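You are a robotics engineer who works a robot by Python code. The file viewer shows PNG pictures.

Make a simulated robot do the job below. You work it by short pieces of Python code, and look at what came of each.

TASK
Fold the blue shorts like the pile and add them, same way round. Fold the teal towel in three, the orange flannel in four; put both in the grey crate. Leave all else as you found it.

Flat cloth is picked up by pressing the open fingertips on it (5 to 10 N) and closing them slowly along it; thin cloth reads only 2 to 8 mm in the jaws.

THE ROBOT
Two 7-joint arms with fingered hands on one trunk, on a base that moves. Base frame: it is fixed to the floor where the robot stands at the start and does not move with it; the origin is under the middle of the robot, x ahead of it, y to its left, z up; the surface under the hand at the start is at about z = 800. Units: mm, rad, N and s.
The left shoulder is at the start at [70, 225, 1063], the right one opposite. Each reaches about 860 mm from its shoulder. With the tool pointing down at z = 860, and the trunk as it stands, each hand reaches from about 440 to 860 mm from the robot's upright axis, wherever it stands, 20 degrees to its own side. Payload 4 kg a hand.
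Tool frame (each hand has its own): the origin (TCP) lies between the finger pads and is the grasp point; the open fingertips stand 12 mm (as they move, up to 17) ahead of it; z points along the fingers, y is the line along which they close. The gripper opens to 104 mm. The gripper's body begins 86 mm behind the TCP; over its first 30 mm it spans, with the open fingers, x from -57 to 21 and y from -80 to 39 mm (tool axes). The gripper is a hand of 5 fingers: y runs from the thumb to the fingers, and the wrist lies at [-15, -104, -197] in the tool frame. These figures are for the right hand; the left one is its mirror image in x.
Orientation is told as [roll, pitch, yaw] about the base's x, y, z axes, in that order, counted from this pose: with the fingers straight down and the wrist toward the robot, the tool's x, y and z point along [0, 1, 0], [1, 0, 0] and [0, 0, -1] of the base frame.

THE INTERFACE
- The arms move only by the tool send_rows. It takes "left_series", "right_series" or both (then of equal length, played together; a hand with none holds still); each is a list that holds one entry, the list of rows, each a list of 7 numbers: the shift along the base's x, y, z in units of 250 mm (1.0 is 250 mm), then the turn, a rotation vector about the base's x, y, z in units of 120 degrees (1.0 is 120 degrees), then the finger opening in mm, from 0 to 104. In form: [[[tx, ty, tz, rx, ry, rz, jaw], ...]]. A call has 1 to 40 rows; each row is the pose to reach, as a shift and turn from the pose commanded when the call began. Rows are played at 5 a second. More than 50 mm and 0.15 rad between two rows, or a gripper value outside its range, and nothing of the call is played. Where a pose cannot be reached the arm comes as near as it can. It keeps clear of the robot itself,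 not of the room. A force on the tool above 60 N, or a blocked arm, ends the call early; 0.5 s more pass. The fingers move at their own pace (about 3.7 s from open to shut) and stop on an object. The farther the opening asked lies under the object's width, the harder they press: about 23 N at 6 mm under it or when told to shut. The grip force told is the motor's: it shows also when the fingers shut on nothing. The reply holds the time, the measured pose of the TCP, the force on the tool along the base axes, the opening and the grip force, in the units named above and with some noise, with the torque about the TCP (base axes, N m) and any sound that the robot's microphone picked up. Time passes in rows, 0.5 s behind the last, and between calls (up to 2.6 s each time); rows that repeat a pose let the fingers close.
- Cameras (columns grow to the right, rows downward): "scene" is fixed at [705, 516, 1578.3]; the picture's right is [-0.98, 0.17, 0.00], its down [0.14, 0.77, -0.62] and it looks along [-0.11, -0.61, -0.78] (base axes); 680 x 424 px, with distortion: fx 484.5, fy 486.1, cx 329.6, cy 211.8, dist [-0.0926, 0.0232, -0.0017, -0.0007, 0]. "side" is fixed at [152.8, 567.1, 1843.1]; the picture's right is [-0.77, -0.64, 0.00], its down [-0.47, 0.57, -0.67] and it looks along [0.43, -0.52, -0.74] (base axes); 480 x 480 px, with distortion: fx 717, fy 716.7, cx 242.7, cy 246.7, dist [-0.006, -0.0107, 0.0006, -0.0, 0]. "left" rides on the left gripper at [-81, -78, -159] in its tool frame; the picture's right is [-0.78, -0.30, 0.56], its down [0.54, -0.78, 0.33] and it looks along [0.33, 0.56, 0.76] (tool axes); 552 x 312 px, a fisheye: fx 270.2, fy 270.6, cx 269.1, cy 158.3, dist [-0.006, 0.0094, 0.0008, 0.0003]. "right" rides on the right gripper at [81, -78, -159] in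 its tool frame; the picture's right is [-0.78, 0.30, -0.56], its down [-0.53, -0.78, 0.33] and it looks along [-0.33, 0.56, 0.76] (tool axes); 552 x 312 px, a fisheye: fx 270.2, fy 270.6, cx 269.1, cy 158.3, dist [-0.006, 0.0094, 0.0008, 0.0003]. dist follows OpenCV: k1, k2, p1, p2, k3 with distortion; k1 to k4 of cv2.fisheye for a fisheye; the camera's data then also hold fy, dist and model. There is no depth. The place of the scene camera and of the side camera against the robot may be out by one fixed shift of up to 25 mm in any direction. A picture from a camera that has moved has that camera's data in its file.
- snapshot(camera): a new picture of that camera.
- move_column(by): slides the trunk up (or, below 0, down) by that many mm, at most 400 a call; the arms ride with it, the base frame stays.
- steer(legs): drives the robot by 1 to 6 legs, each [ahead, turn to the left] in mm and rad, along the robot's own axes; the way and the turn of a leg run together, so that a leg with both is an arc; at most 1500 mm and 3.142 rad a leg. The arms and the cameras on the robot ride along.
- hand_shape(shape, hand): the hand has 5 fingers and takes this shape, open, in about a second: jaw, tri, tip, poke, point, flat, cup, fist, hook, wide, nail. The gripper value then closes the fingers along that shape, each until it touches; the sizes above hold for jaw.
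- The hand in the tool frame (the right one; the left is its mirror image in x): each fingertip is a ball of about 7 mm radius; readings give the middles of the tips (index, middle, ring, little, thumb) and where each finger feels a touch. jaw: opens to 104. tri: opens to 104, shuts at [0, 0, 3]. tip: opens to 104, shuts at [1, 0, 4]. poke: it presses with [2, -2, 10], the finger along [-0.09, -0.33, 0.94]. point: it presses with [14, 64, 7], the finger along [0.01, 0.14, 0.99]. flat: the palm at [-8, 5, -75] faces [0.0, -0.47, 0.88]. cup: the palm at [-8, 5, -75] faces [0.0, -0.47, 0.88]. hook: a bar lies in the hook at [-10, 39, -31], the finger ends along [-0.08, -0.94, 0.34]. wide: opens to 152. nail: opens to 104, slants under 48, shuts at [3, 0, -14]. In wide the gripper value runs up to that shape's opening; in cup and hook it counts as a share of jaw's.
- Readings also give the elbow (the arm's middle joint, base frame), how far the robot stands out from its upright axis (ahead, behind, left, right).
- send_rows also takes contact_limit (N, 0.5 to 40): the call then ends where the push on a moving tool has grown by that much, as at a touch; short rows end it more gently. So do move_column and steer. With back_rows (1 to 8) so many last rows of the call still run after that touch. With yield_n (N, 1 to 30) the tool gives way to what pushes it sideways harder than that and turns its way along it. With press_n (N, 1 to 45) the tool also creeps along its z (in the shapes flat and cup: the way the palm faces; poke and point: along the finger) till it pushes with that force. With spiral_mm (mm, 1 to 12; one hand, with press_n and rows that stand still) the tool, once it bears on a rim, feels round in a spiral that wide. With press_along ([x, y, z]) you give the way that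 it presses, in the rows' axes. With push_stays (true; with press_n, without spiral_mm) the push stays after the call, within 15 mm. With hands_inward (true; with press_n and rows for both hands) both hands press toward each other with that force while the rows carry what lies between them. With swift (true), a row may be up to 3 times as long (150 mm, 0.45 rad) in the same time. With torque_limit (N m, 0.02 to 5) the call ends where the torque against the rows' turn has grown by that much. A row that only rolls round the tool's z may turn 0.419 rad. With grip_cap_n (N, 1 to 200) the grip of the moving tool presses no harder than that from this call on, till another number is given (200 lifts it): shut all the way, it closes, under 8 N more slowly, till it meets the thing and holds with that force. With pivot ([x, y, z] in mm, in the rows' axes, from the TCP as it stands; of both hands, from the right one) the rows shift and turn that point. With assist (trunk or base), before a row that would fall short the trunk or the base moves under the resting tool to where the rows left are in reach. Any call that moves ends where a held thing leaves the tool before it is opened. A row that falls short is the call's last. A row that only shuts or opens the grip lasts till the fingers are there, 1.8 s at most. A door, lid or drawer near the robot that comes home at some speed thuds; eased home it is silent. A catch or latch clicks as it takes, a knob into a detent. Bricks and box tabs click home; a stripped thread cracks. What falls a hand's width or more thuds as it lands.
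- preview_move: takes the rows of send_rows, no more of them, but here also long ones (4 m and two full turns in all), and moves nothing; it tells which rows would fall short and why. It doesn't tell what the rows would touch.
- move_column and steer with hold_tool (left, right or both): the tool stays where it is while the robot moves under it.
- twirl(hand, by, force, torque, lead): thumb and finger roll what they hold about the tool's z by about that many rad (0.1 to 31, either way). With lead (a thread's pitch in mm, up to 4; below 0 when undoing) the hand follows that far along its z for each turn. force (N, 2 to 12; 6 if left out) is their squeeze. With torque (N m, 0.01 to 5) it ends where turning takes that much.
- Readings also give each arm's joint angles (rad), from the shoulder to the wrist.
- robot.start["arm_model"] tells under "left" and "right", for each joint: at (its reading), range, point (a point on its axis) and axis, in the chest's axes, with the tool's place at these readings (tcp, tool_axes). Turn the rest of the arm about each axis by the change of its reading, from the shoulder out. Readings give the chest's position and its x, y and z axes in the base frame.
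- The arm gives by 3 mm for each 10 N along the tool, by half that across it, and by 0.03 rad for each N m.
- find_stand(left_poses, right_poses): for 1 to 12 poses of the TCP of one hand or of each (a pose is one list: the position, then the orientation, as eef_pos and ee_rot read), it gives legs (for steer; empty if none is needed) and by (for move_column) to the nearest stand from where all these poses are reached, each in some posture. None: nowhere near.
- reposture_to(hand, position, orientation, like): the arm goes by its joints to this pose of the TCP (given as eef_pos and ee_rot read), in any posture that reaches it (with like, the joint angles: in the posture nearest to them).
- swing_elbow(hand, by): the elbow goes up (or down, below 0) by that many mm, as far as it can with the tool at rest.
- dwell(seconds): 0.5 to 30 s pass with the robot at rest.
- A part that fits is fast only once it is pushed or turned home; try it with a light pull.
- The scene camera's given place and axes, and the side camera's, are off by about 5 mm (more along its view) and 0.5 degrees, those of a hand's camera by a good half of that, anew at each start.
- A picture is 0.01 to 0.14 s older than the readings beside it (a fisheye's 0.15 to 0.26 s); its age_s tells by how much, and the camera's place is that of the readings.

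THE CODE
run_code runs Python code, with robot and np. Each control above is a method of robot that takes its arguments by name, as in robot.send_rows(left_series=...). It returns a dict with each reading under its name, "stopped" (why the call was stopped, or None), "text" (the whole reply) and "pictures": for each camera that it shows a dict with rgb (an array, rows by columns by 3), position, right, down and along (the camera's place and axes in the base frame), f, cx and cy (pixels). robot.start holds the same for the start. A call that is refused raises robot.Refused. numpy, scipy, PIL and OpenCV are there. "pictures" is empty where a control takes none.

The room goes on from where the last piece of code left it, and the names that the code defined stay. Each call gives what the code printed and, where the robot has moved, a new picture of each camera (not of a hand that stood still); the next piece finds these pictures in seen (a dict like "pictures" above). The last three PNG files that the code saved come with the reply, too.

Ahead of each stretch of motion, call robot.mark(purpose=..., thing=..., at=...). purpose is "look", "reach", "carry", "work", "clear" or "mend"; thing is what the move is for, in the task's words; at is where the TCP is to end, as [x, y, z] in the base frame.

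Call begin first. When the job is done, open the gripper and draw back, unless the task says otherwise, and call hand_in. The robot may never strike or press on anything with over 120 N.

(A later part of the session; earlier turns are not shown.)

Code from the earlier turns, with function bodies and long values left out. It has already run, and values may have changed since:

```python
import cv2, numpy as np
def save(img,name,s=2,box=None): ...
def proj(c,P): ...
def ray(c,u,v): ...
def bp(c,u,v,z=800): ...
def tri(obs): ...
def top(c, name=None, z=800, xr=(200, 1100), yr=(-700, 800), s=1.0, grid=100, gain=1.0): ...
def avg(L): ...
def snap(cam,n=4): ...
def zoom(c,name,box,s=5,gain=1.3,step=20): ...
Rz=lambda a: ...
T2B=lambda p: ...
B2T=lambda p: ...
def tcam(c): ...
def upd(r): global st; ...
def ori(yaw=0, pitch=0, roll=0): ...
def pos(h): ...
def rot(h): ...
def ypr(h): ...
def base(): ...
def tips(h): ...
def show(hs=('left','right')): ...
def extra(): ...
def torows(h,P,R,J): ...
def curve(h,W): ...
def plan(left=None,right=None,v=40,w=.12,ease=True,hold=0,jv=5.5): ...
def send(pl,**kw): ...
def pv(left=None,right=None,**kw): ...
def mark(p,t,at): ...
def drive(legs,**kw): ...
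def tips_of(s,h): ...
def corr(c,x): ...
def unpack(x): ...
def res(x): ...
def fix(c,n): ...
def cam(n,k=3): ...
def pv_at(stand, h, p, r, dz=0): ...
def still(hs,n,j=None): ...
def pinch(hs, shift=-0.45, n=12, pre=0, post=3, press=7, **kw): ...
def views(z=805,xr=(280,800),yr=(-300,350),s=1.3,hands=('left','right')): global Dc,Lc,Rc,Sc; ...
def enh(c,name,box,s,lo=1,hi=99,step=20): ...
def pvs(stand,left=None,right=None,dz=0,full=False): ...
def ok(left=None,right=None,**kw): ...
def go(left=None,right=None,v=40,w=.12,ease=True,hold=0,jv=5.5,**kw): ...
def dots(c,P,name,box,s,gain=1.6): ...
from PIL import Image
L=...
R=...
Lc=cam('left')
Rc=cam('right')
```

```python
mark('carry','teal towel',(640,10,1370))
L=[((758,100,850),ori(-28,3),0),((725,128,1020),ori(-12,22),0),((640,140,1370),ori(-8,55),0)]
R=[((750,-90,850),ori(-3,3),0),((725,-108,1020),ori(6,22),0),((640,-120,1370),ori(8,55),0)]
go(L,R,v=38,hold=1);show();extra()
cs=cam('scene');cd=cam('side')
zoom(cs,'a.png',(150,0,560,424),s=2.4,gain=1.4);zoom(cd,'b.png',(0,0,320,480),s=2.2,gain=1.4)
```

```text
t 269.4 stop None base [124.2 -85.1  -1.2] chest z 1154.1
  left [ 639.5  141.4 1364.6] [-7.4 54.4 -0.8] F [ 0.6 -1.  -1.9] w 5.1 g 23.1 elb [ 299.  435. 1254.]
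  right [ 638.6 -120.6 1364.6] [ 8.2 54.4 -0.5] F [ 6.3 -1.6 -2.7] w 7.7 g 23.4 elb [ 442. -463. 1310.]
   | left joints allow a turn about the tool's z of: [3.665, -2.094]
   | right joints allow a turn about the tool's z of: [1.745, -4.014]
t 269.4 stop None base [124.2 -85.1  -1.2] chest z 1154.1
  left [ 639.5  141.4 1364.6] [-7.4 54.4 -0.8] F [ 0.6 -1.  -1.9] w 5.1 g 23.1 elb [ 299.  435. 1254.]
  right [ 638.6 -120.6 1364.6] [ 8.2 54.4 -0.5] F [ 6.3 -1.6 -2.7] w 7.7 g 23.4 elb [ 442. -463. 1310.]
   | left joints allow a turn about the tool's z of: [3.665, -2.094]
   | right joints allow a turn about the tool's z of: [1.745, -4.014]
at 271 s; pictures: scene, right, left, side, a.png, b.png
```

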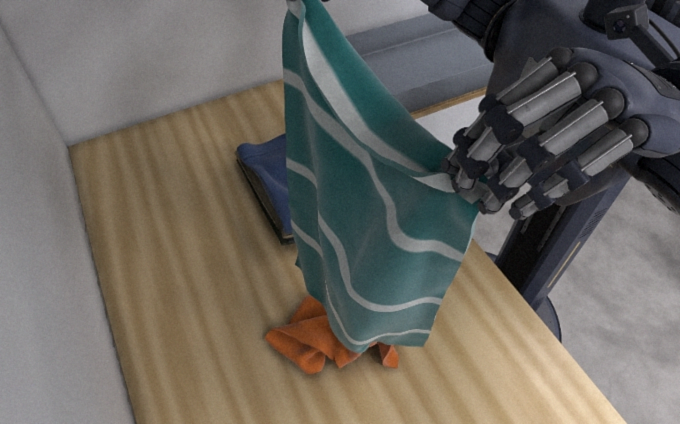

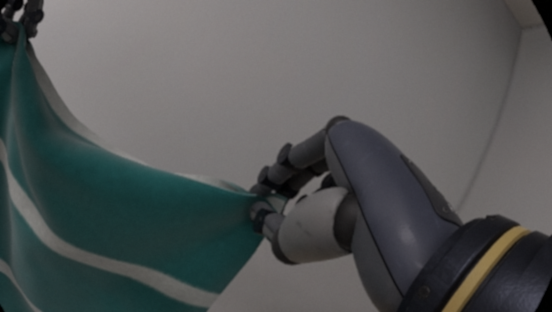

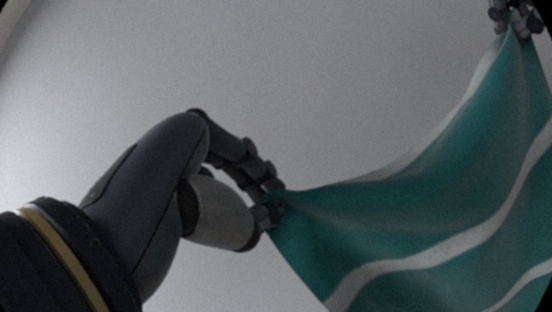

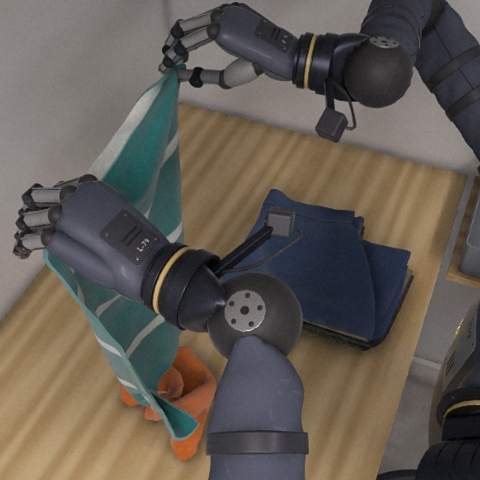

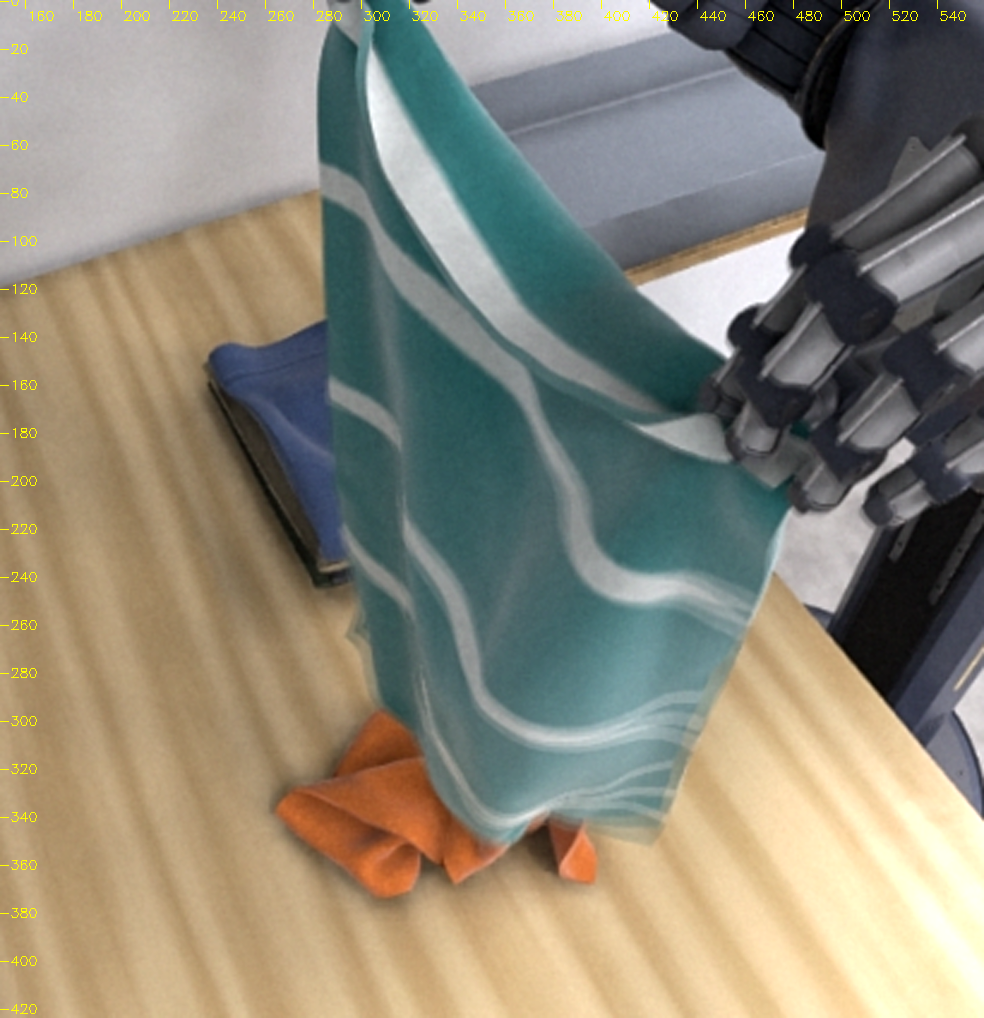

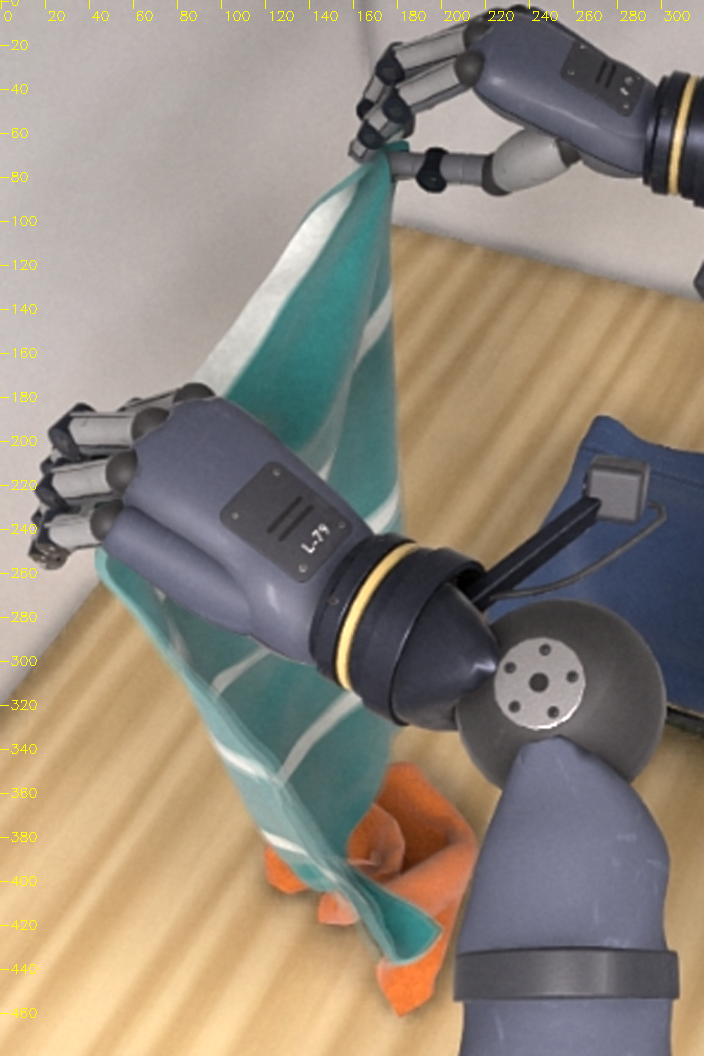

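```python
for i in range(3): cs=cam('scene',2)
cd=cam('side',2);Lc=cam('left',2);Rc=cam('right',2)
zoom(cs,'a.png',(240,0,520,400),s=3,gain=1.4)
Image.fromarray(np.hstack([zoom(Lc,None,(240,0,552,312),s=2.3,gain=1.7,step=40),zoom(Rc,None,(0,0,312,312),s=2.3,gain=1.7,step=40)])).save('b.png')
zoom(cd,'c.png',(60,300,240,480),s=5,gain=1.4)
```

```text
at 272 s; pictures: a.png, b.png, c.png
```

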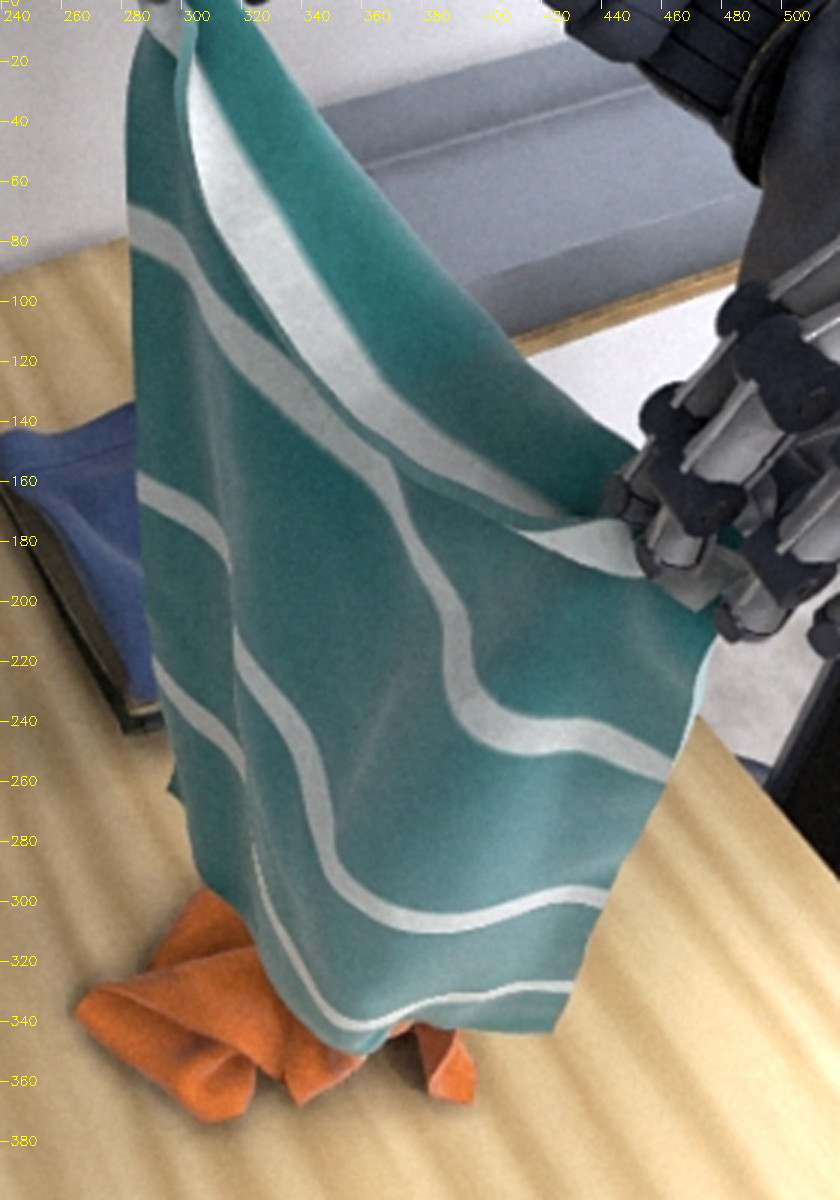

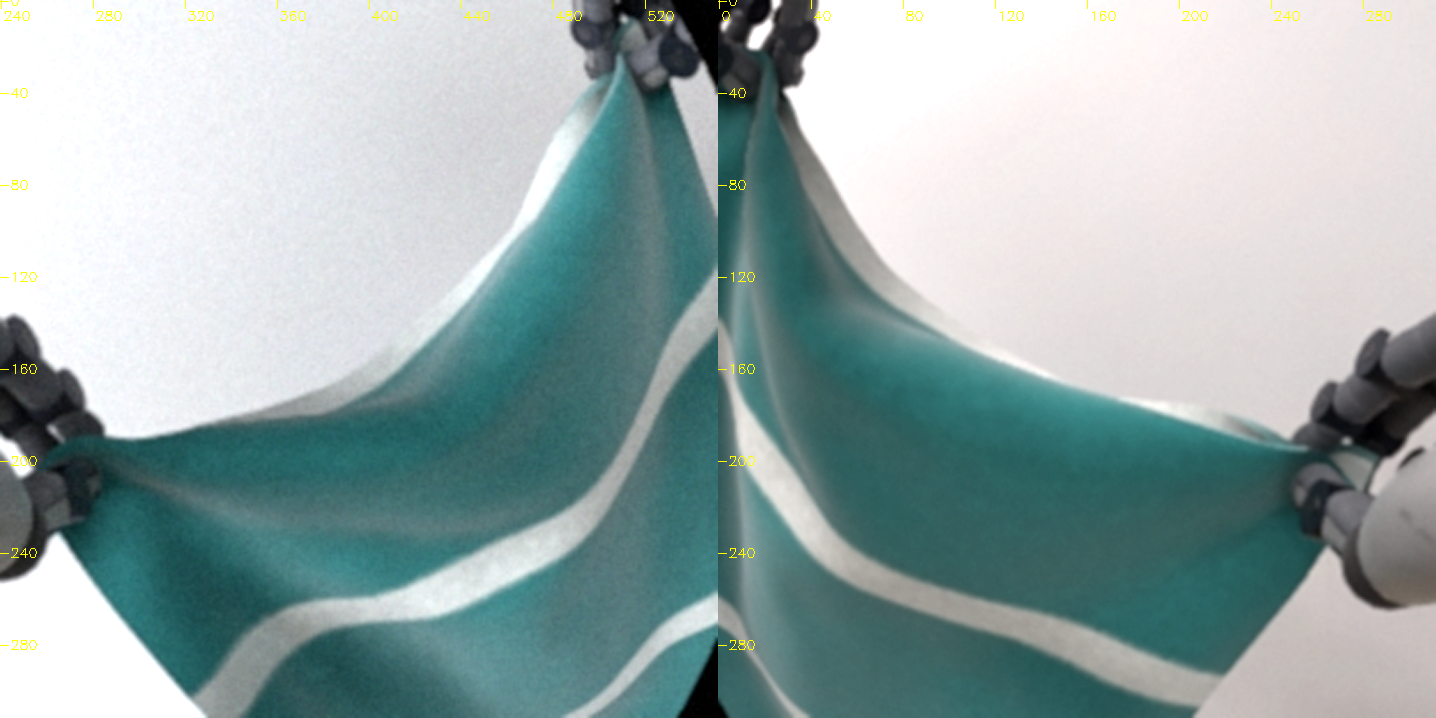

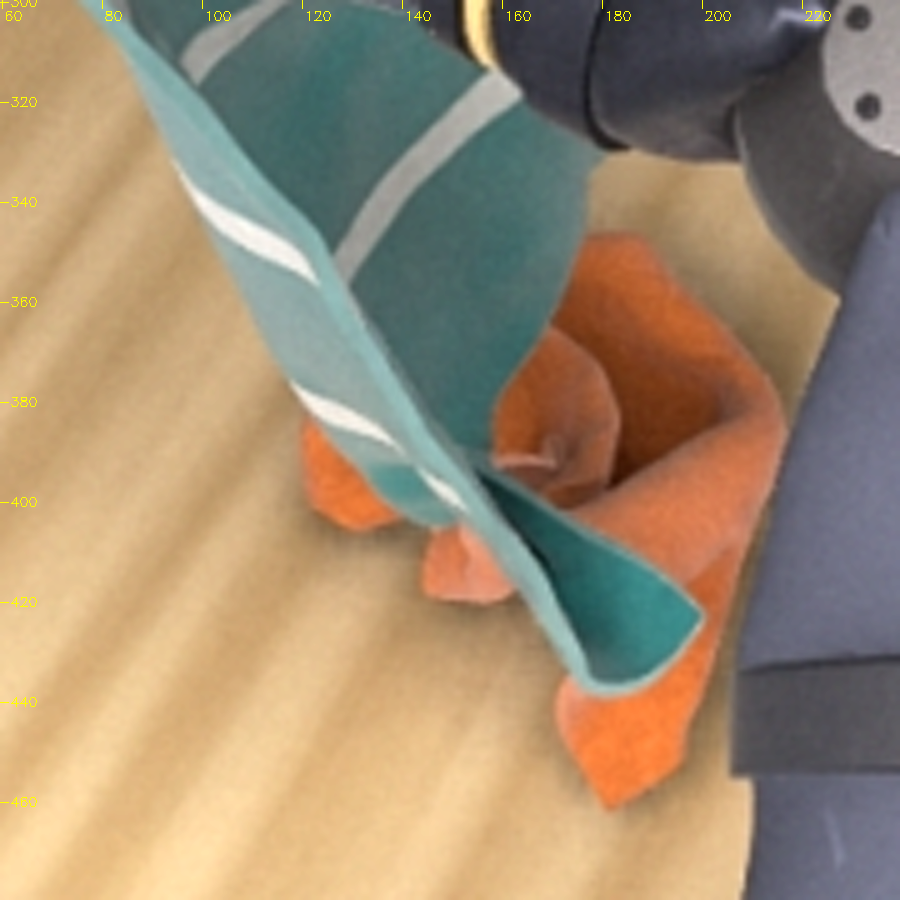

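```python
def bpu(c,x,y,u):
    a=bp(c,x,y,1000.);o=np.array(c['position'],float);d=a-o;return o+d*(u-o[0])/d[0]
for c,pts in ((Lc,[(280,189),(320,187),(360,181),(400,168),(440,132),(480,80),(508,30)]),(Rc,[(24,30),(45,95),(80,132),(120,155),(160,170),(200,183),(245,194)])):
    for u in (640,):
        P=np.array([bpu(c,x,y,u) for x,y in pts]);print(P.round(0).tolist(),np.linalg.norm(np.diff(P,axis=0),axis=1).sum())
print('A',tri([(cd,199,423),(cs,424,343)]))
print('stripe left edge',tri([(cd,122,354),(cs,443,299)]),tri([(cd,150,399),(cs,431,329)]))
print('B',tri([(cd,180,330),(cs,295,262)]))
for S in ((10,-80,0),(10,-80,5),(50,-80,3)):
  for dz in (0,-80):
    pvs(S,dz=dz,left=[((520,160,1320),ori(-8,55)),((700,160,1100),ori(-8,45)),((900,160,960),ori(-8,35)),((710,160,825),ori(-8,0)),((540,160,815),ori(-8,0)),((700,160,950),ori(-8,15)),((865,160,830),ori(-8,25))],
      right=[((520,-125,1320),ori(8,55)),((700,-125,1100),ori(8,45)),((900,-125,960),ori(8,35)),((710,-125,825),ori(8,0)),((540,-125,815),ori(8,0)),((700,-125,950),ori(8,15)),((865,-125,830),ori(8,25))])
```

```text
[[640.0, 130.0, 1372.0], [640.0, 106.0, 1358.0], [640.0, 80.0, 1346.0], [640.0, 50.0, 1337.0], [640.0, 9.0, 1341.0], [640.0, -46.0, 1353.0], [640.0, -105.0, 1371.0]] 247.24475590846671
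[[640.0, 130.0, 1371.0], [640.0, 69.0, 1342.0], [640.0, 24.0, 1337.0], [640.0, -14.0, 1342.0], [640.0, -45.0, 1350.0], [640.0, -73.0, 1358.0], [640.0, -104.0, 1369.0]] 245.0243554373125
A (array([554.58127309,  78.77795136, 919.98765154]), [15.801672527907265, 15.80167252790726])
stripe left edge (array([ 606.26628225,  129.97068944, 1154.92513631]), [2.8763591955221486, 2.8763591955222374]) (array([ 589.76082026,  116.90025135, 1044.78080484]), [3.0829112583150837, 3.0829112583152276])
B (array([ 664.10089888, -117.96564214,  884.51786316]), [20.624168334866315, 20.62416833486627])
(10, -80, 0) 0 right hand would fall short: row 3, 7 (row 3: the arm is stretched; short by 5.0 mm and 0.0 rad; the last pose is in reach with the trunk moved by -50.0 mm; with assist the robot looks for a place from which the rows are in reach)
(10, -80, 0) -80 every row is in reach
(10, -80, 5) 0 left hand would fall short: row 3, 5, 6, 7 (row 3: joint 3 at its end (1 is at the shoulder); short by 11.0 mm and 0.0 rad; the last pose is in reach with the trunk moved by -100.0 mm; with assist the robot looks for a place from which the rows are in reach)
(10, -80, 5) -80 left hand would fall short: row 3 (row 3: the arm is stretched; short by 6.0 mm and 0.0 rad; another posture of the arm reaches the last pose; with assist the robot looks for a place from which the rows are in reach)
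(50, -80, 3) 0 every row is in reach
(50, -80, 3) -80 every row is in reach
at 272 s; pictures: scene, side
```

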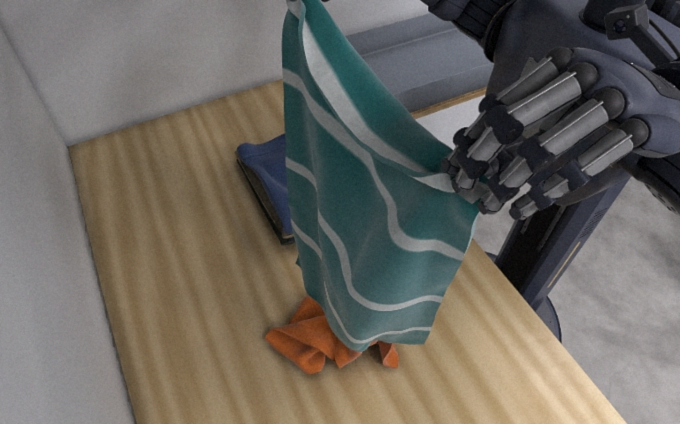

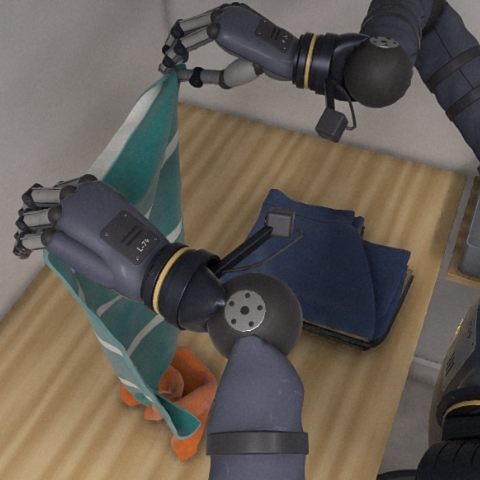

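```python
for S in ((40,-83,-1),(0,-83,-1)):
  for dz in (0,):
    pvs(S,dz=dz,left=[((520,157,1560),ori(-8,70)),((400,157,1540),ori(-12,65)),((450,157,1320),ori(-12,50)),((700,157,1100),ori(-8,45)),((890,157,960),ori(-8,35)),((710,157,825),ori(-8,0)),((540,157,815),ori(-8,0)),((700,157,950),ori(-8,15)),((850,157,830),ori(-8,25))],
      right=[((520,-117,1560),ori(8,70)),((400,-117,1540),ori(12,65)),((450,-117,1320),ori(12,50)),((700,-117,1100),ori(8,45)),((890,-117,960),ori(8,35)),((710,-117,825),ori(8,0)),((540,-117,815),ori(8,0)),((700,-117,950),ori(8,15)),((850,-117,830),ori(8,25))])
pv([((600,157,1570),ori(-8,70),0)],[((600,-117,1570),ori(8,70),0)])
```

```text
(40, -83, -1) 0 every row is in reach
(0, -83, -1) 0 right hand would fall short: row 5, 9 (row 5: the arm is stretched; short by 11.0 mm and 0.0 rad; the last pose is in reach with the trunk moved by -50.0 mm; with assist the robot looks for a place from which the rows are in reach)
8 rows: every row is in reach
left fingertips at the last pose, as now bent (base frame): [[537.0, 320.0, 1581.0], [536.0, 336.0, 1581.0], [524.0, 353.0, 1575.0], [512.0, 366.0, 1582.0], [526.0, 325.0, 1569.0]]
right fingertips at the last pose, as now bent (base frame): [[614.0, 74.0, 1583.0], [621.0, 58.0, 1581.0], [621.0, 40.0, 1575.0], [618.0, 22.0, 1581.0], [606.0, 65.0, 1570.0]]
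at 272 s; pictures: scene, side
```

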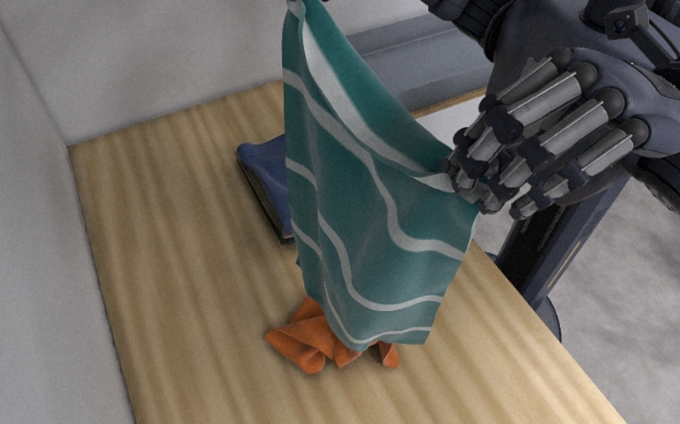

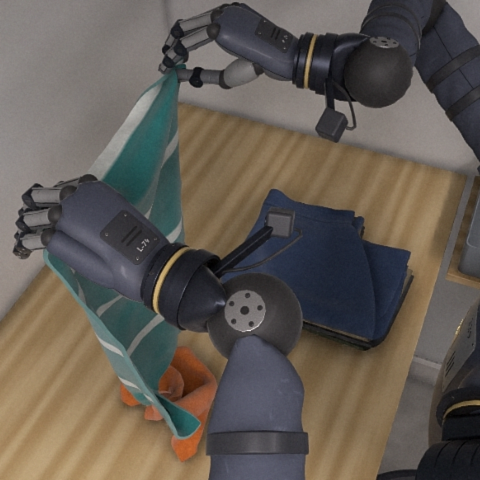

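```python
mark('carry','teal towel',(410,20,1570))
drive([[-85,0]])
L=[((520,152,1500),ori(-9,65),0),((460,157,1570),ori(-11,68),0),((410,157,1570),ori(-12,66),0)]
R=[((520,-119,1500),ori(9,65),0),((460,-117,1570),ori(11,68),0),((410,-117,1570),ori(12,66),0)]
go(L,R,v=25,hold=2);show();extra()
for i in range(2): cs=cam('scene',1);cd=cam('side',1)
zoom(cs,'a.png',(340,0,680,424),s=2.4,gain=1.4);zoom(cd,'b.png',(100,100,480,480),s=2.5,gain=1.4)
```

```text
t 273.3 stop None base [ 42.8 -88.4  -1.1] chest z 1154.2
  left [ 549.4  142.3 1366.2] [-7.9 54.7 -0.3] F [ 0.6 -1.9 -1.1] w 5.1 g 23.0 elb [ 213.  438. 1254.]
  right [ 549.8 -119.1 1365.5] [ 8.2 54.6 -0.5] F [ 5.8 -1.3 -0.8] w 7.7 g 23.5 elb [ 355. -462. 1310.]
t 277.7 stop None base [ 42.9 -88.3  -1.1] chest z 1154.0
  left [ 412.8  156.2 1569.2] [-11.6  65.8  -0.2] F [-1.3 -2.1 -1.8] w 5.1 g 22.9 elb [ 201.  413. 1315.]
  right [ 413.  -117.1 1569.2] [11.8 66.   0.4] F [ 6.3 -2.1 -1. ] w 7.7 g 22.9 elb [ 282. -438. 1404.]
   | left_mean force: [0.08, -1.67, -1.44]
   | right_mean force: [6.83, -0.07, -1.07]
   | left joints allow a turn about the tool's z of: [2.269, -1.396]
   | right joints allow a turn about the tool's z of: [1.571, -2.618]
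t 277.7 stop None base [ 42.9 -88.3  -1.1] chest z 1154.0
  left [ 412.8  156.2 1569.2] [-11.6  65.8  -0.2] F [-1.3 -2.1 -1.8] w 5.1 g 22.9 elb [ 201.  413. 1315.]
  right [ 413.  -117.1 1569.2] [11.8 66.   0.4] F [ 6.3 -2.1 -1. ] w 7.7 g 22.9 elb [ 282. -438. 1404.]
   | left_mean force: [0.08, -1.67, -1.44]
   | right_mean force: [6.83, -0.07, -1.07]
   | left joints allow a turn about the tool's z of: [2.269, -1.396]
   | right joints allow a turn about the tool's z of: [1.571, -2.618]
at 279 s; pictures: scene, right, left, side, a.png, b.png
```

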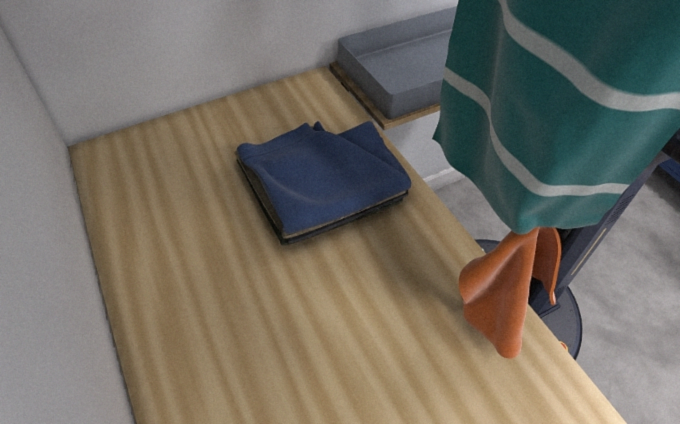

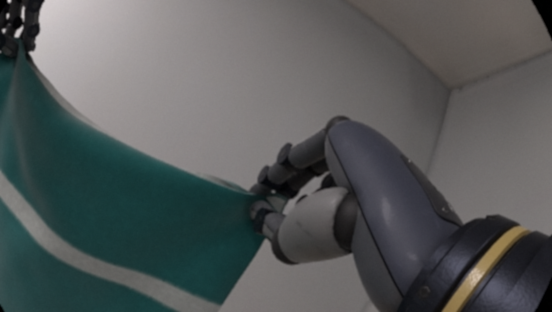

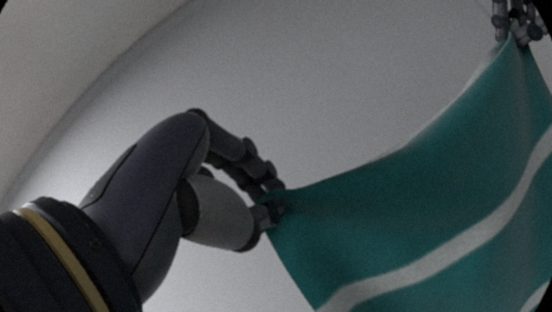

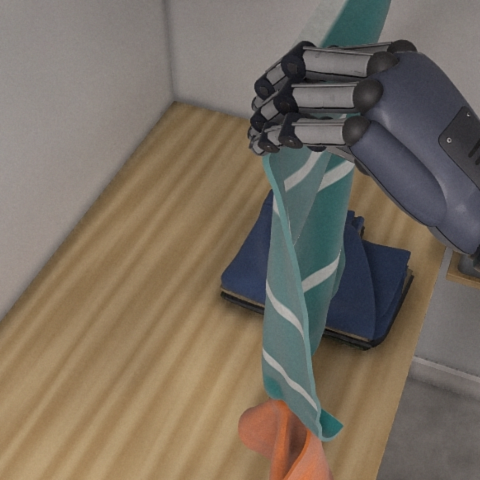

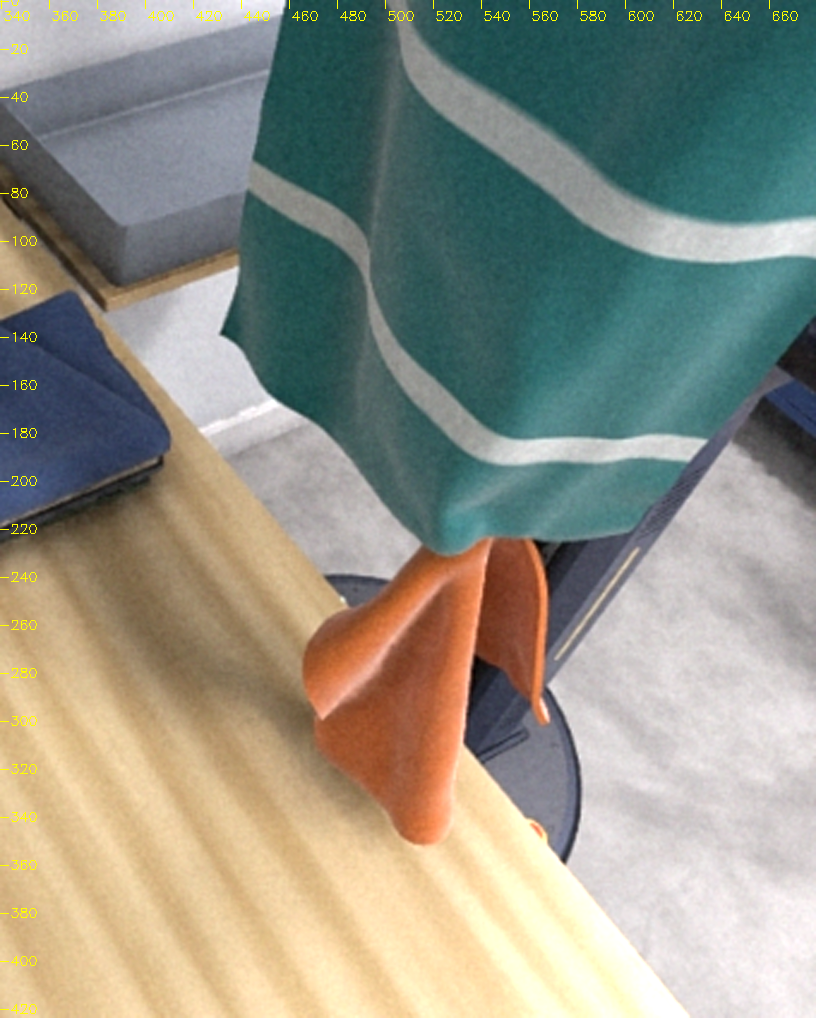

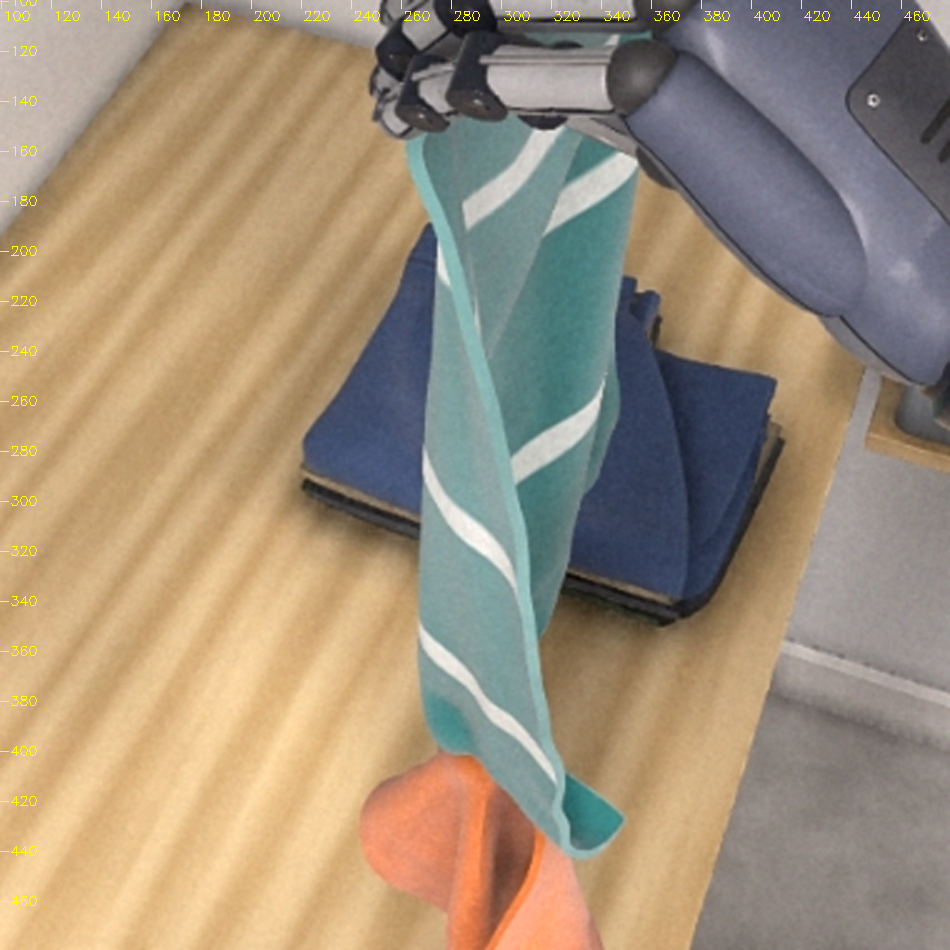

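```python
path=[(415,1500,64),(470,1390,58),(620,1285,52),(770,1190,48),(850,1070,42),(880,985,36)]
L=[((u,158,z),ori(-9,p),0) for u,z,p in path];R=[((u,-118,z),ori(9,p),0) for u,z,p in path]
mark('work','teal towel',(880,20,985))
go(L,R,v=27);show()
views(z=803,xr=(290,940),yr=(-240,280),s=1.3)
```

```text
t 286.1 stop None base [ 42.9 -88.3  -1.1] chest z 1154.5
  left [879.9 157.7 985.5] [-9.3 36.2  0.1] F [ 0.7  0.4 -0.9] w 4.0 g 23.0 elb [ 397.  308. 1141.]
  right [ 879.7 -118.1  985.7] [ 9.3 36.  -0.6] F [ 3.3 -1.   0.1] w 5.5 g 23.2 elb [ 434. -343. 1123.]
   | left joints allow a turn about the tool's z of: [0.873, -1.745]
   | right joints allow a turn about the tool's z of: [0.873, -0.349]
t 286.1 stop None base [ 42.9 -88.3  -1.1] chest z 1154.5
  left [879.9 157.7 985.5] [-9.3 36.2  0.1] F [ 0.7  0.4 -0.9] w 4.0 g 23.0 elb [ 397.  308. 1141.]
  right [ 879.7 -118.1  985.7] [ 9.3 36.  -0.6] F [ 3.3 -1.   0.1] w 5.5 g 23.2 elb [ 434. -343. 1123.]
at 287 s; pictures: scene, right, left, side, a.png, b.png
```

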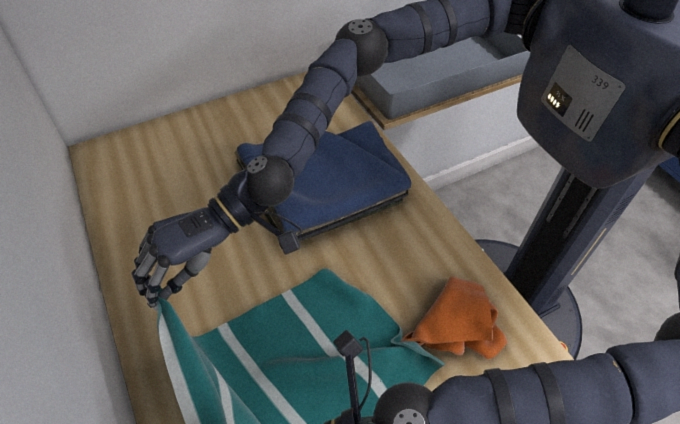

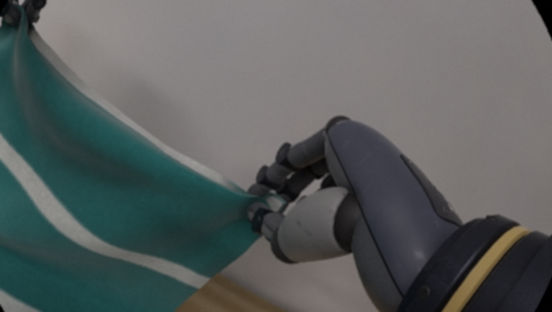

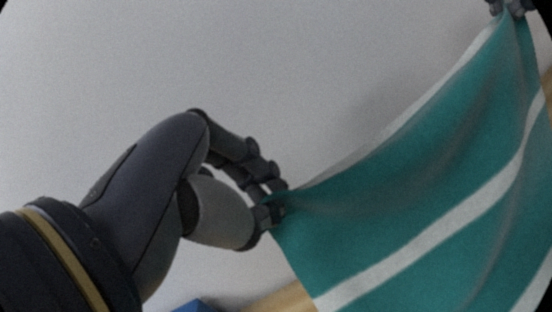

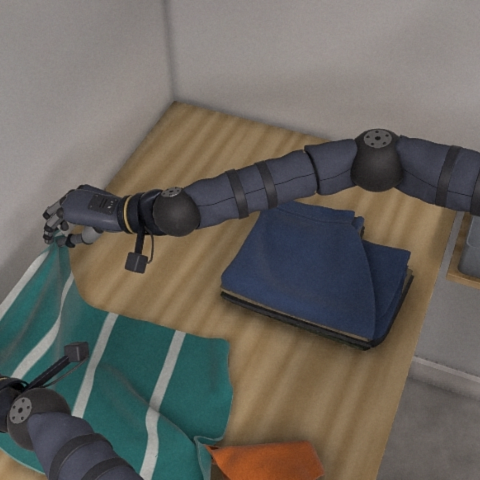

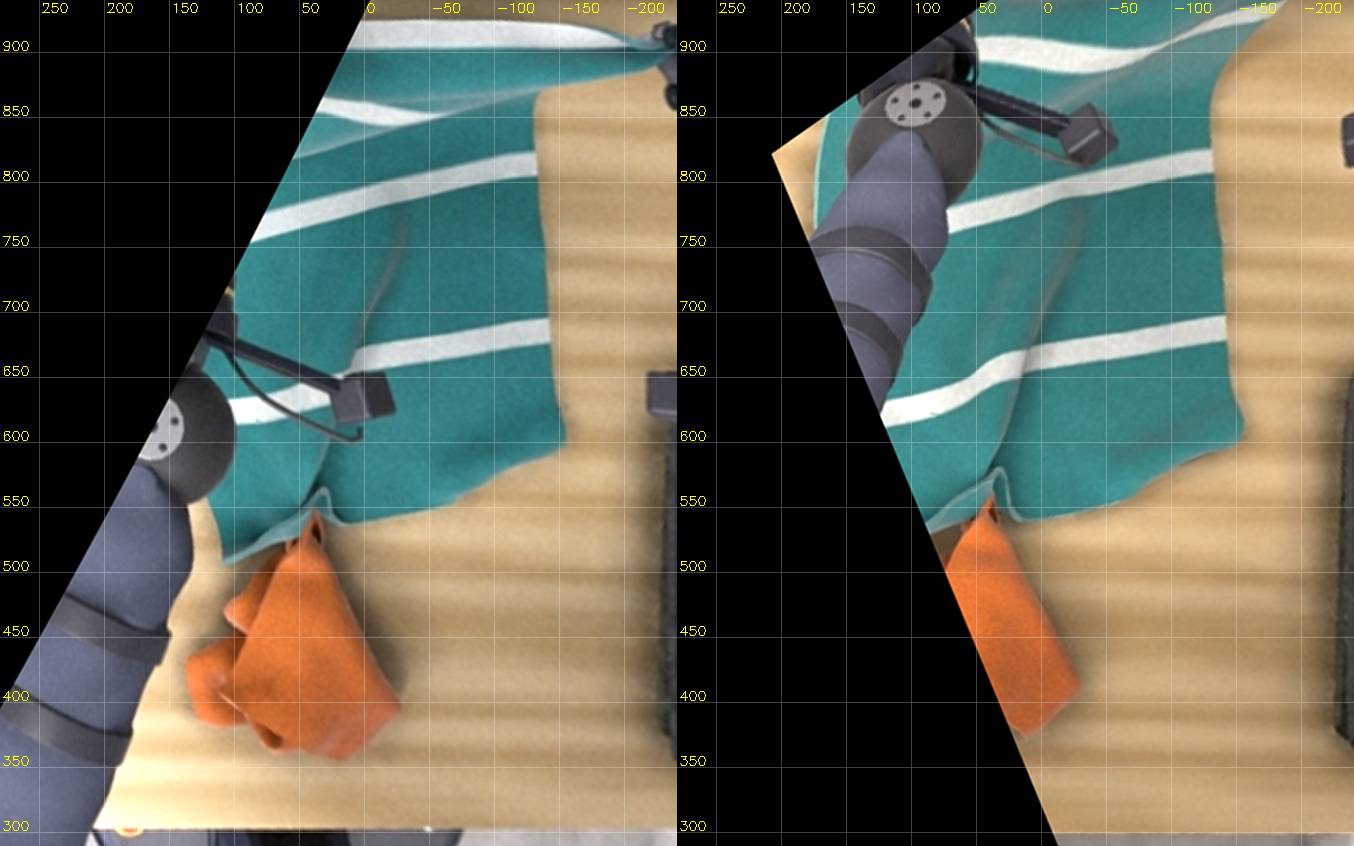

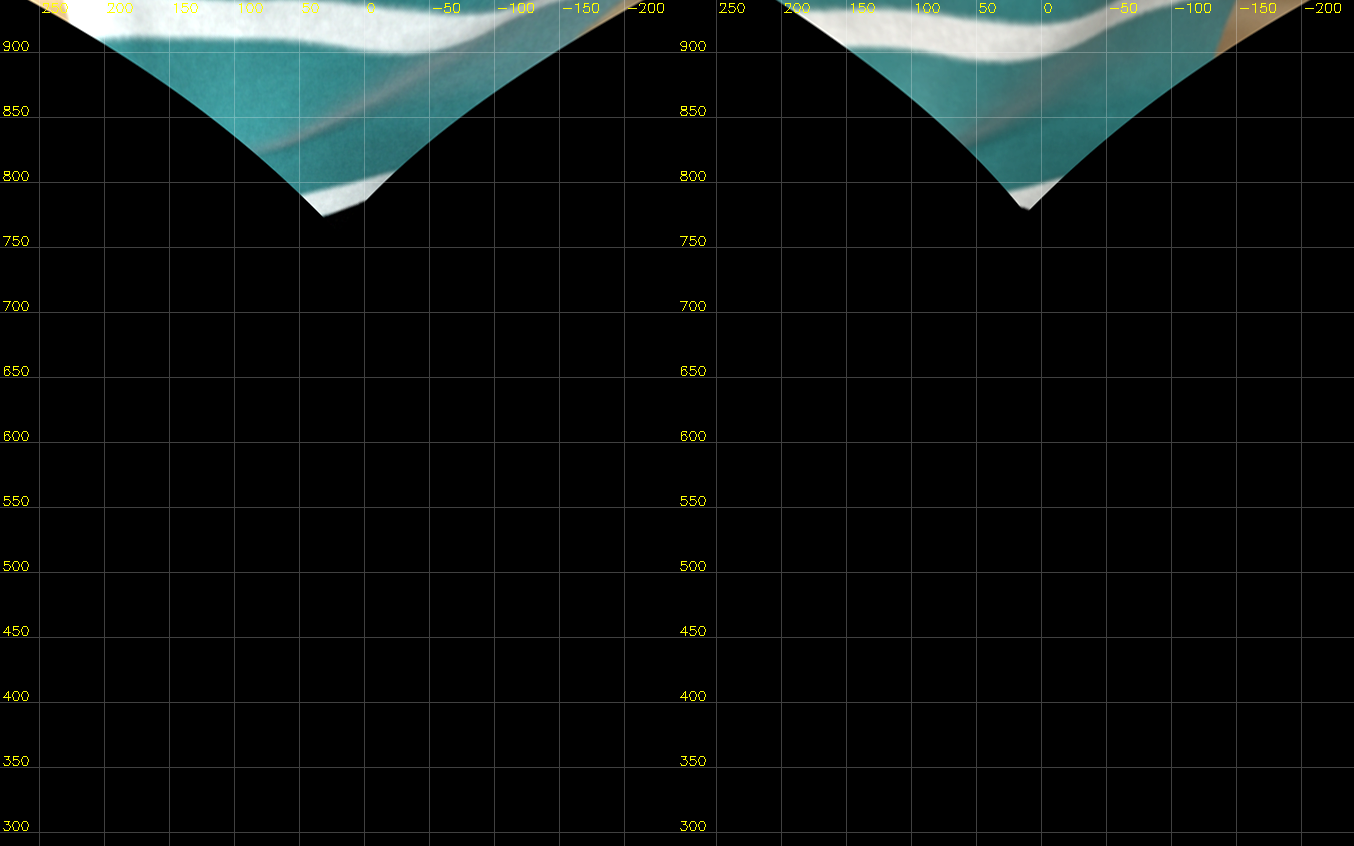

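```python
PR=lambda s,h:(810.2+(s-246.5)*.985,-113.6+(s-246.5)*.17,803+h)
PL=lambda s,h:(742.8+(s-246.5)*.975,149.6+(s-246.5)*.22,803+h)
arc=[(352,138,40),(335,122,34),(285,97,26),(245,55,18),(229,24,12)]
L=[(PL(s,h),ori(7,p),0) for s,h,p in arc];R=[(PR(s,h),ori(20,p),0) for s,h,p in arc]
print(np.round([w[0] for w in R]),np.round([w[0] for w in L]))
mark('work','teal towel',(760,15,827))
go(L,R,v=18);show()
views(z=808,xr=(480,960),yr=(-200,260),s=1.5)
```

```text
[[ 914.  -96.  941.]
 [ 897.  -99.  925.]
 [ 848. -107.  900.]
 [ 809. -114.  858.]
 [ 793. -117.  827.]] [[846. 173. 941.]
 [829. 169. 925.]
 [780. 158. 900.]
 [741. 149. 858.]
 [726. 146. 827.]]
NOT OK: right hand would fall short: row 4, 5 (row 4: the arm is stretched; short by 6.0 mm and 0.035 rad; another posture of the arm reaches the last pose; with assist the robot looks for a place from which the rows are in reach)
Traceback (most recent call last):
  File "code100", line 7, in <module>
    go(L,R,v=18);show()
    ~~^^^^^^^^^^
  File "code43", line 8, in go
    if not ok(left,right,v=v,w=w,ease=ease,hold=hold,jv=jv): raise RuntimeError('out of reach')
                                                             ^^^^^^^^^^^^^^^^^^^^^^^^^^^^^^^^^^
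RuntimeError: out of reach
at 287 s; pictures: scene, side
```

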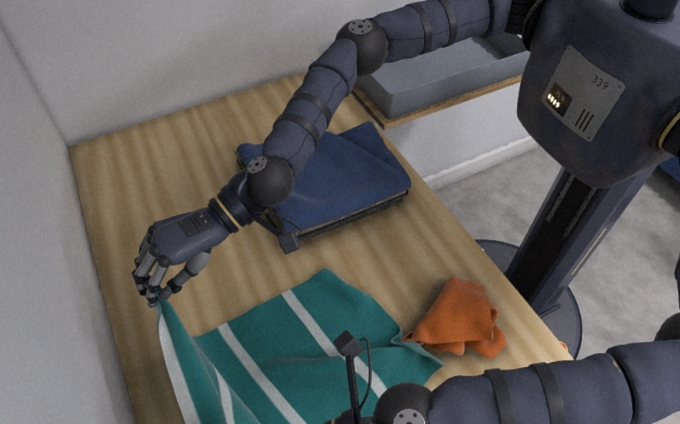

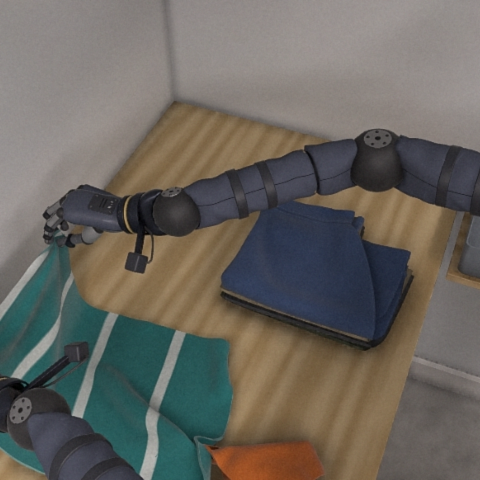

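```python
arc=[(346,140,40),(331,123,34),(285,97,26),(245,55,18),(229,24,12)]
L=[(PL(s,h),ori(7,p),0) for s,h,p in arc];R=[(PR(s,h),ori(y,p),0) for (s,h,p),y in zip(arc,(9,11,15,18,18))]
go(L,R,v=18);show()
views(z=808,xr=(480,960),yr=(-200,260),s=1.5)
```

```text
t 290.1 stop None base [ 42.9 -88.3  -1.1] chest z 1153.8
  left [725.8 146.4 827.3] [ 7.3 11.9  0.2] F [ 1.4 -1.2  1.6] w 0.9 g 22.6 elb [ 359.  345. 1072.]
  right [ 792.6 -116.6  825.9] [17.8 11.9  0.3] F [ 1.4 -0.6  1.1] w 5.5 g 22.3 elb [ 427. -357. 1094.]
   | left joints allow a turn about the tool's z of: [0.524, -2.094]
   | right joints allow a turn about the tool's z of: [1.047, -0.175]
t 290.1 stop None base [ 42.9 -88.3  -1.1] chest z 1153.8
  left [725.8 146.4 827.3] [ 7.3 11.9  0.2] F [ 1.4 -1.2  1.6] w 0.9 g 22.6 elb [ 359.  345. 1072.]
  right [ 792.6 -116.6  825.9] [17.8 11.9  0.3] F [ 1.4 -0.6  1.1] w 5.5 g 22.3 elb [ 427. -357. 1094.]
at 290 s; pictures: scene, right, left, side, a.png, b.png
```

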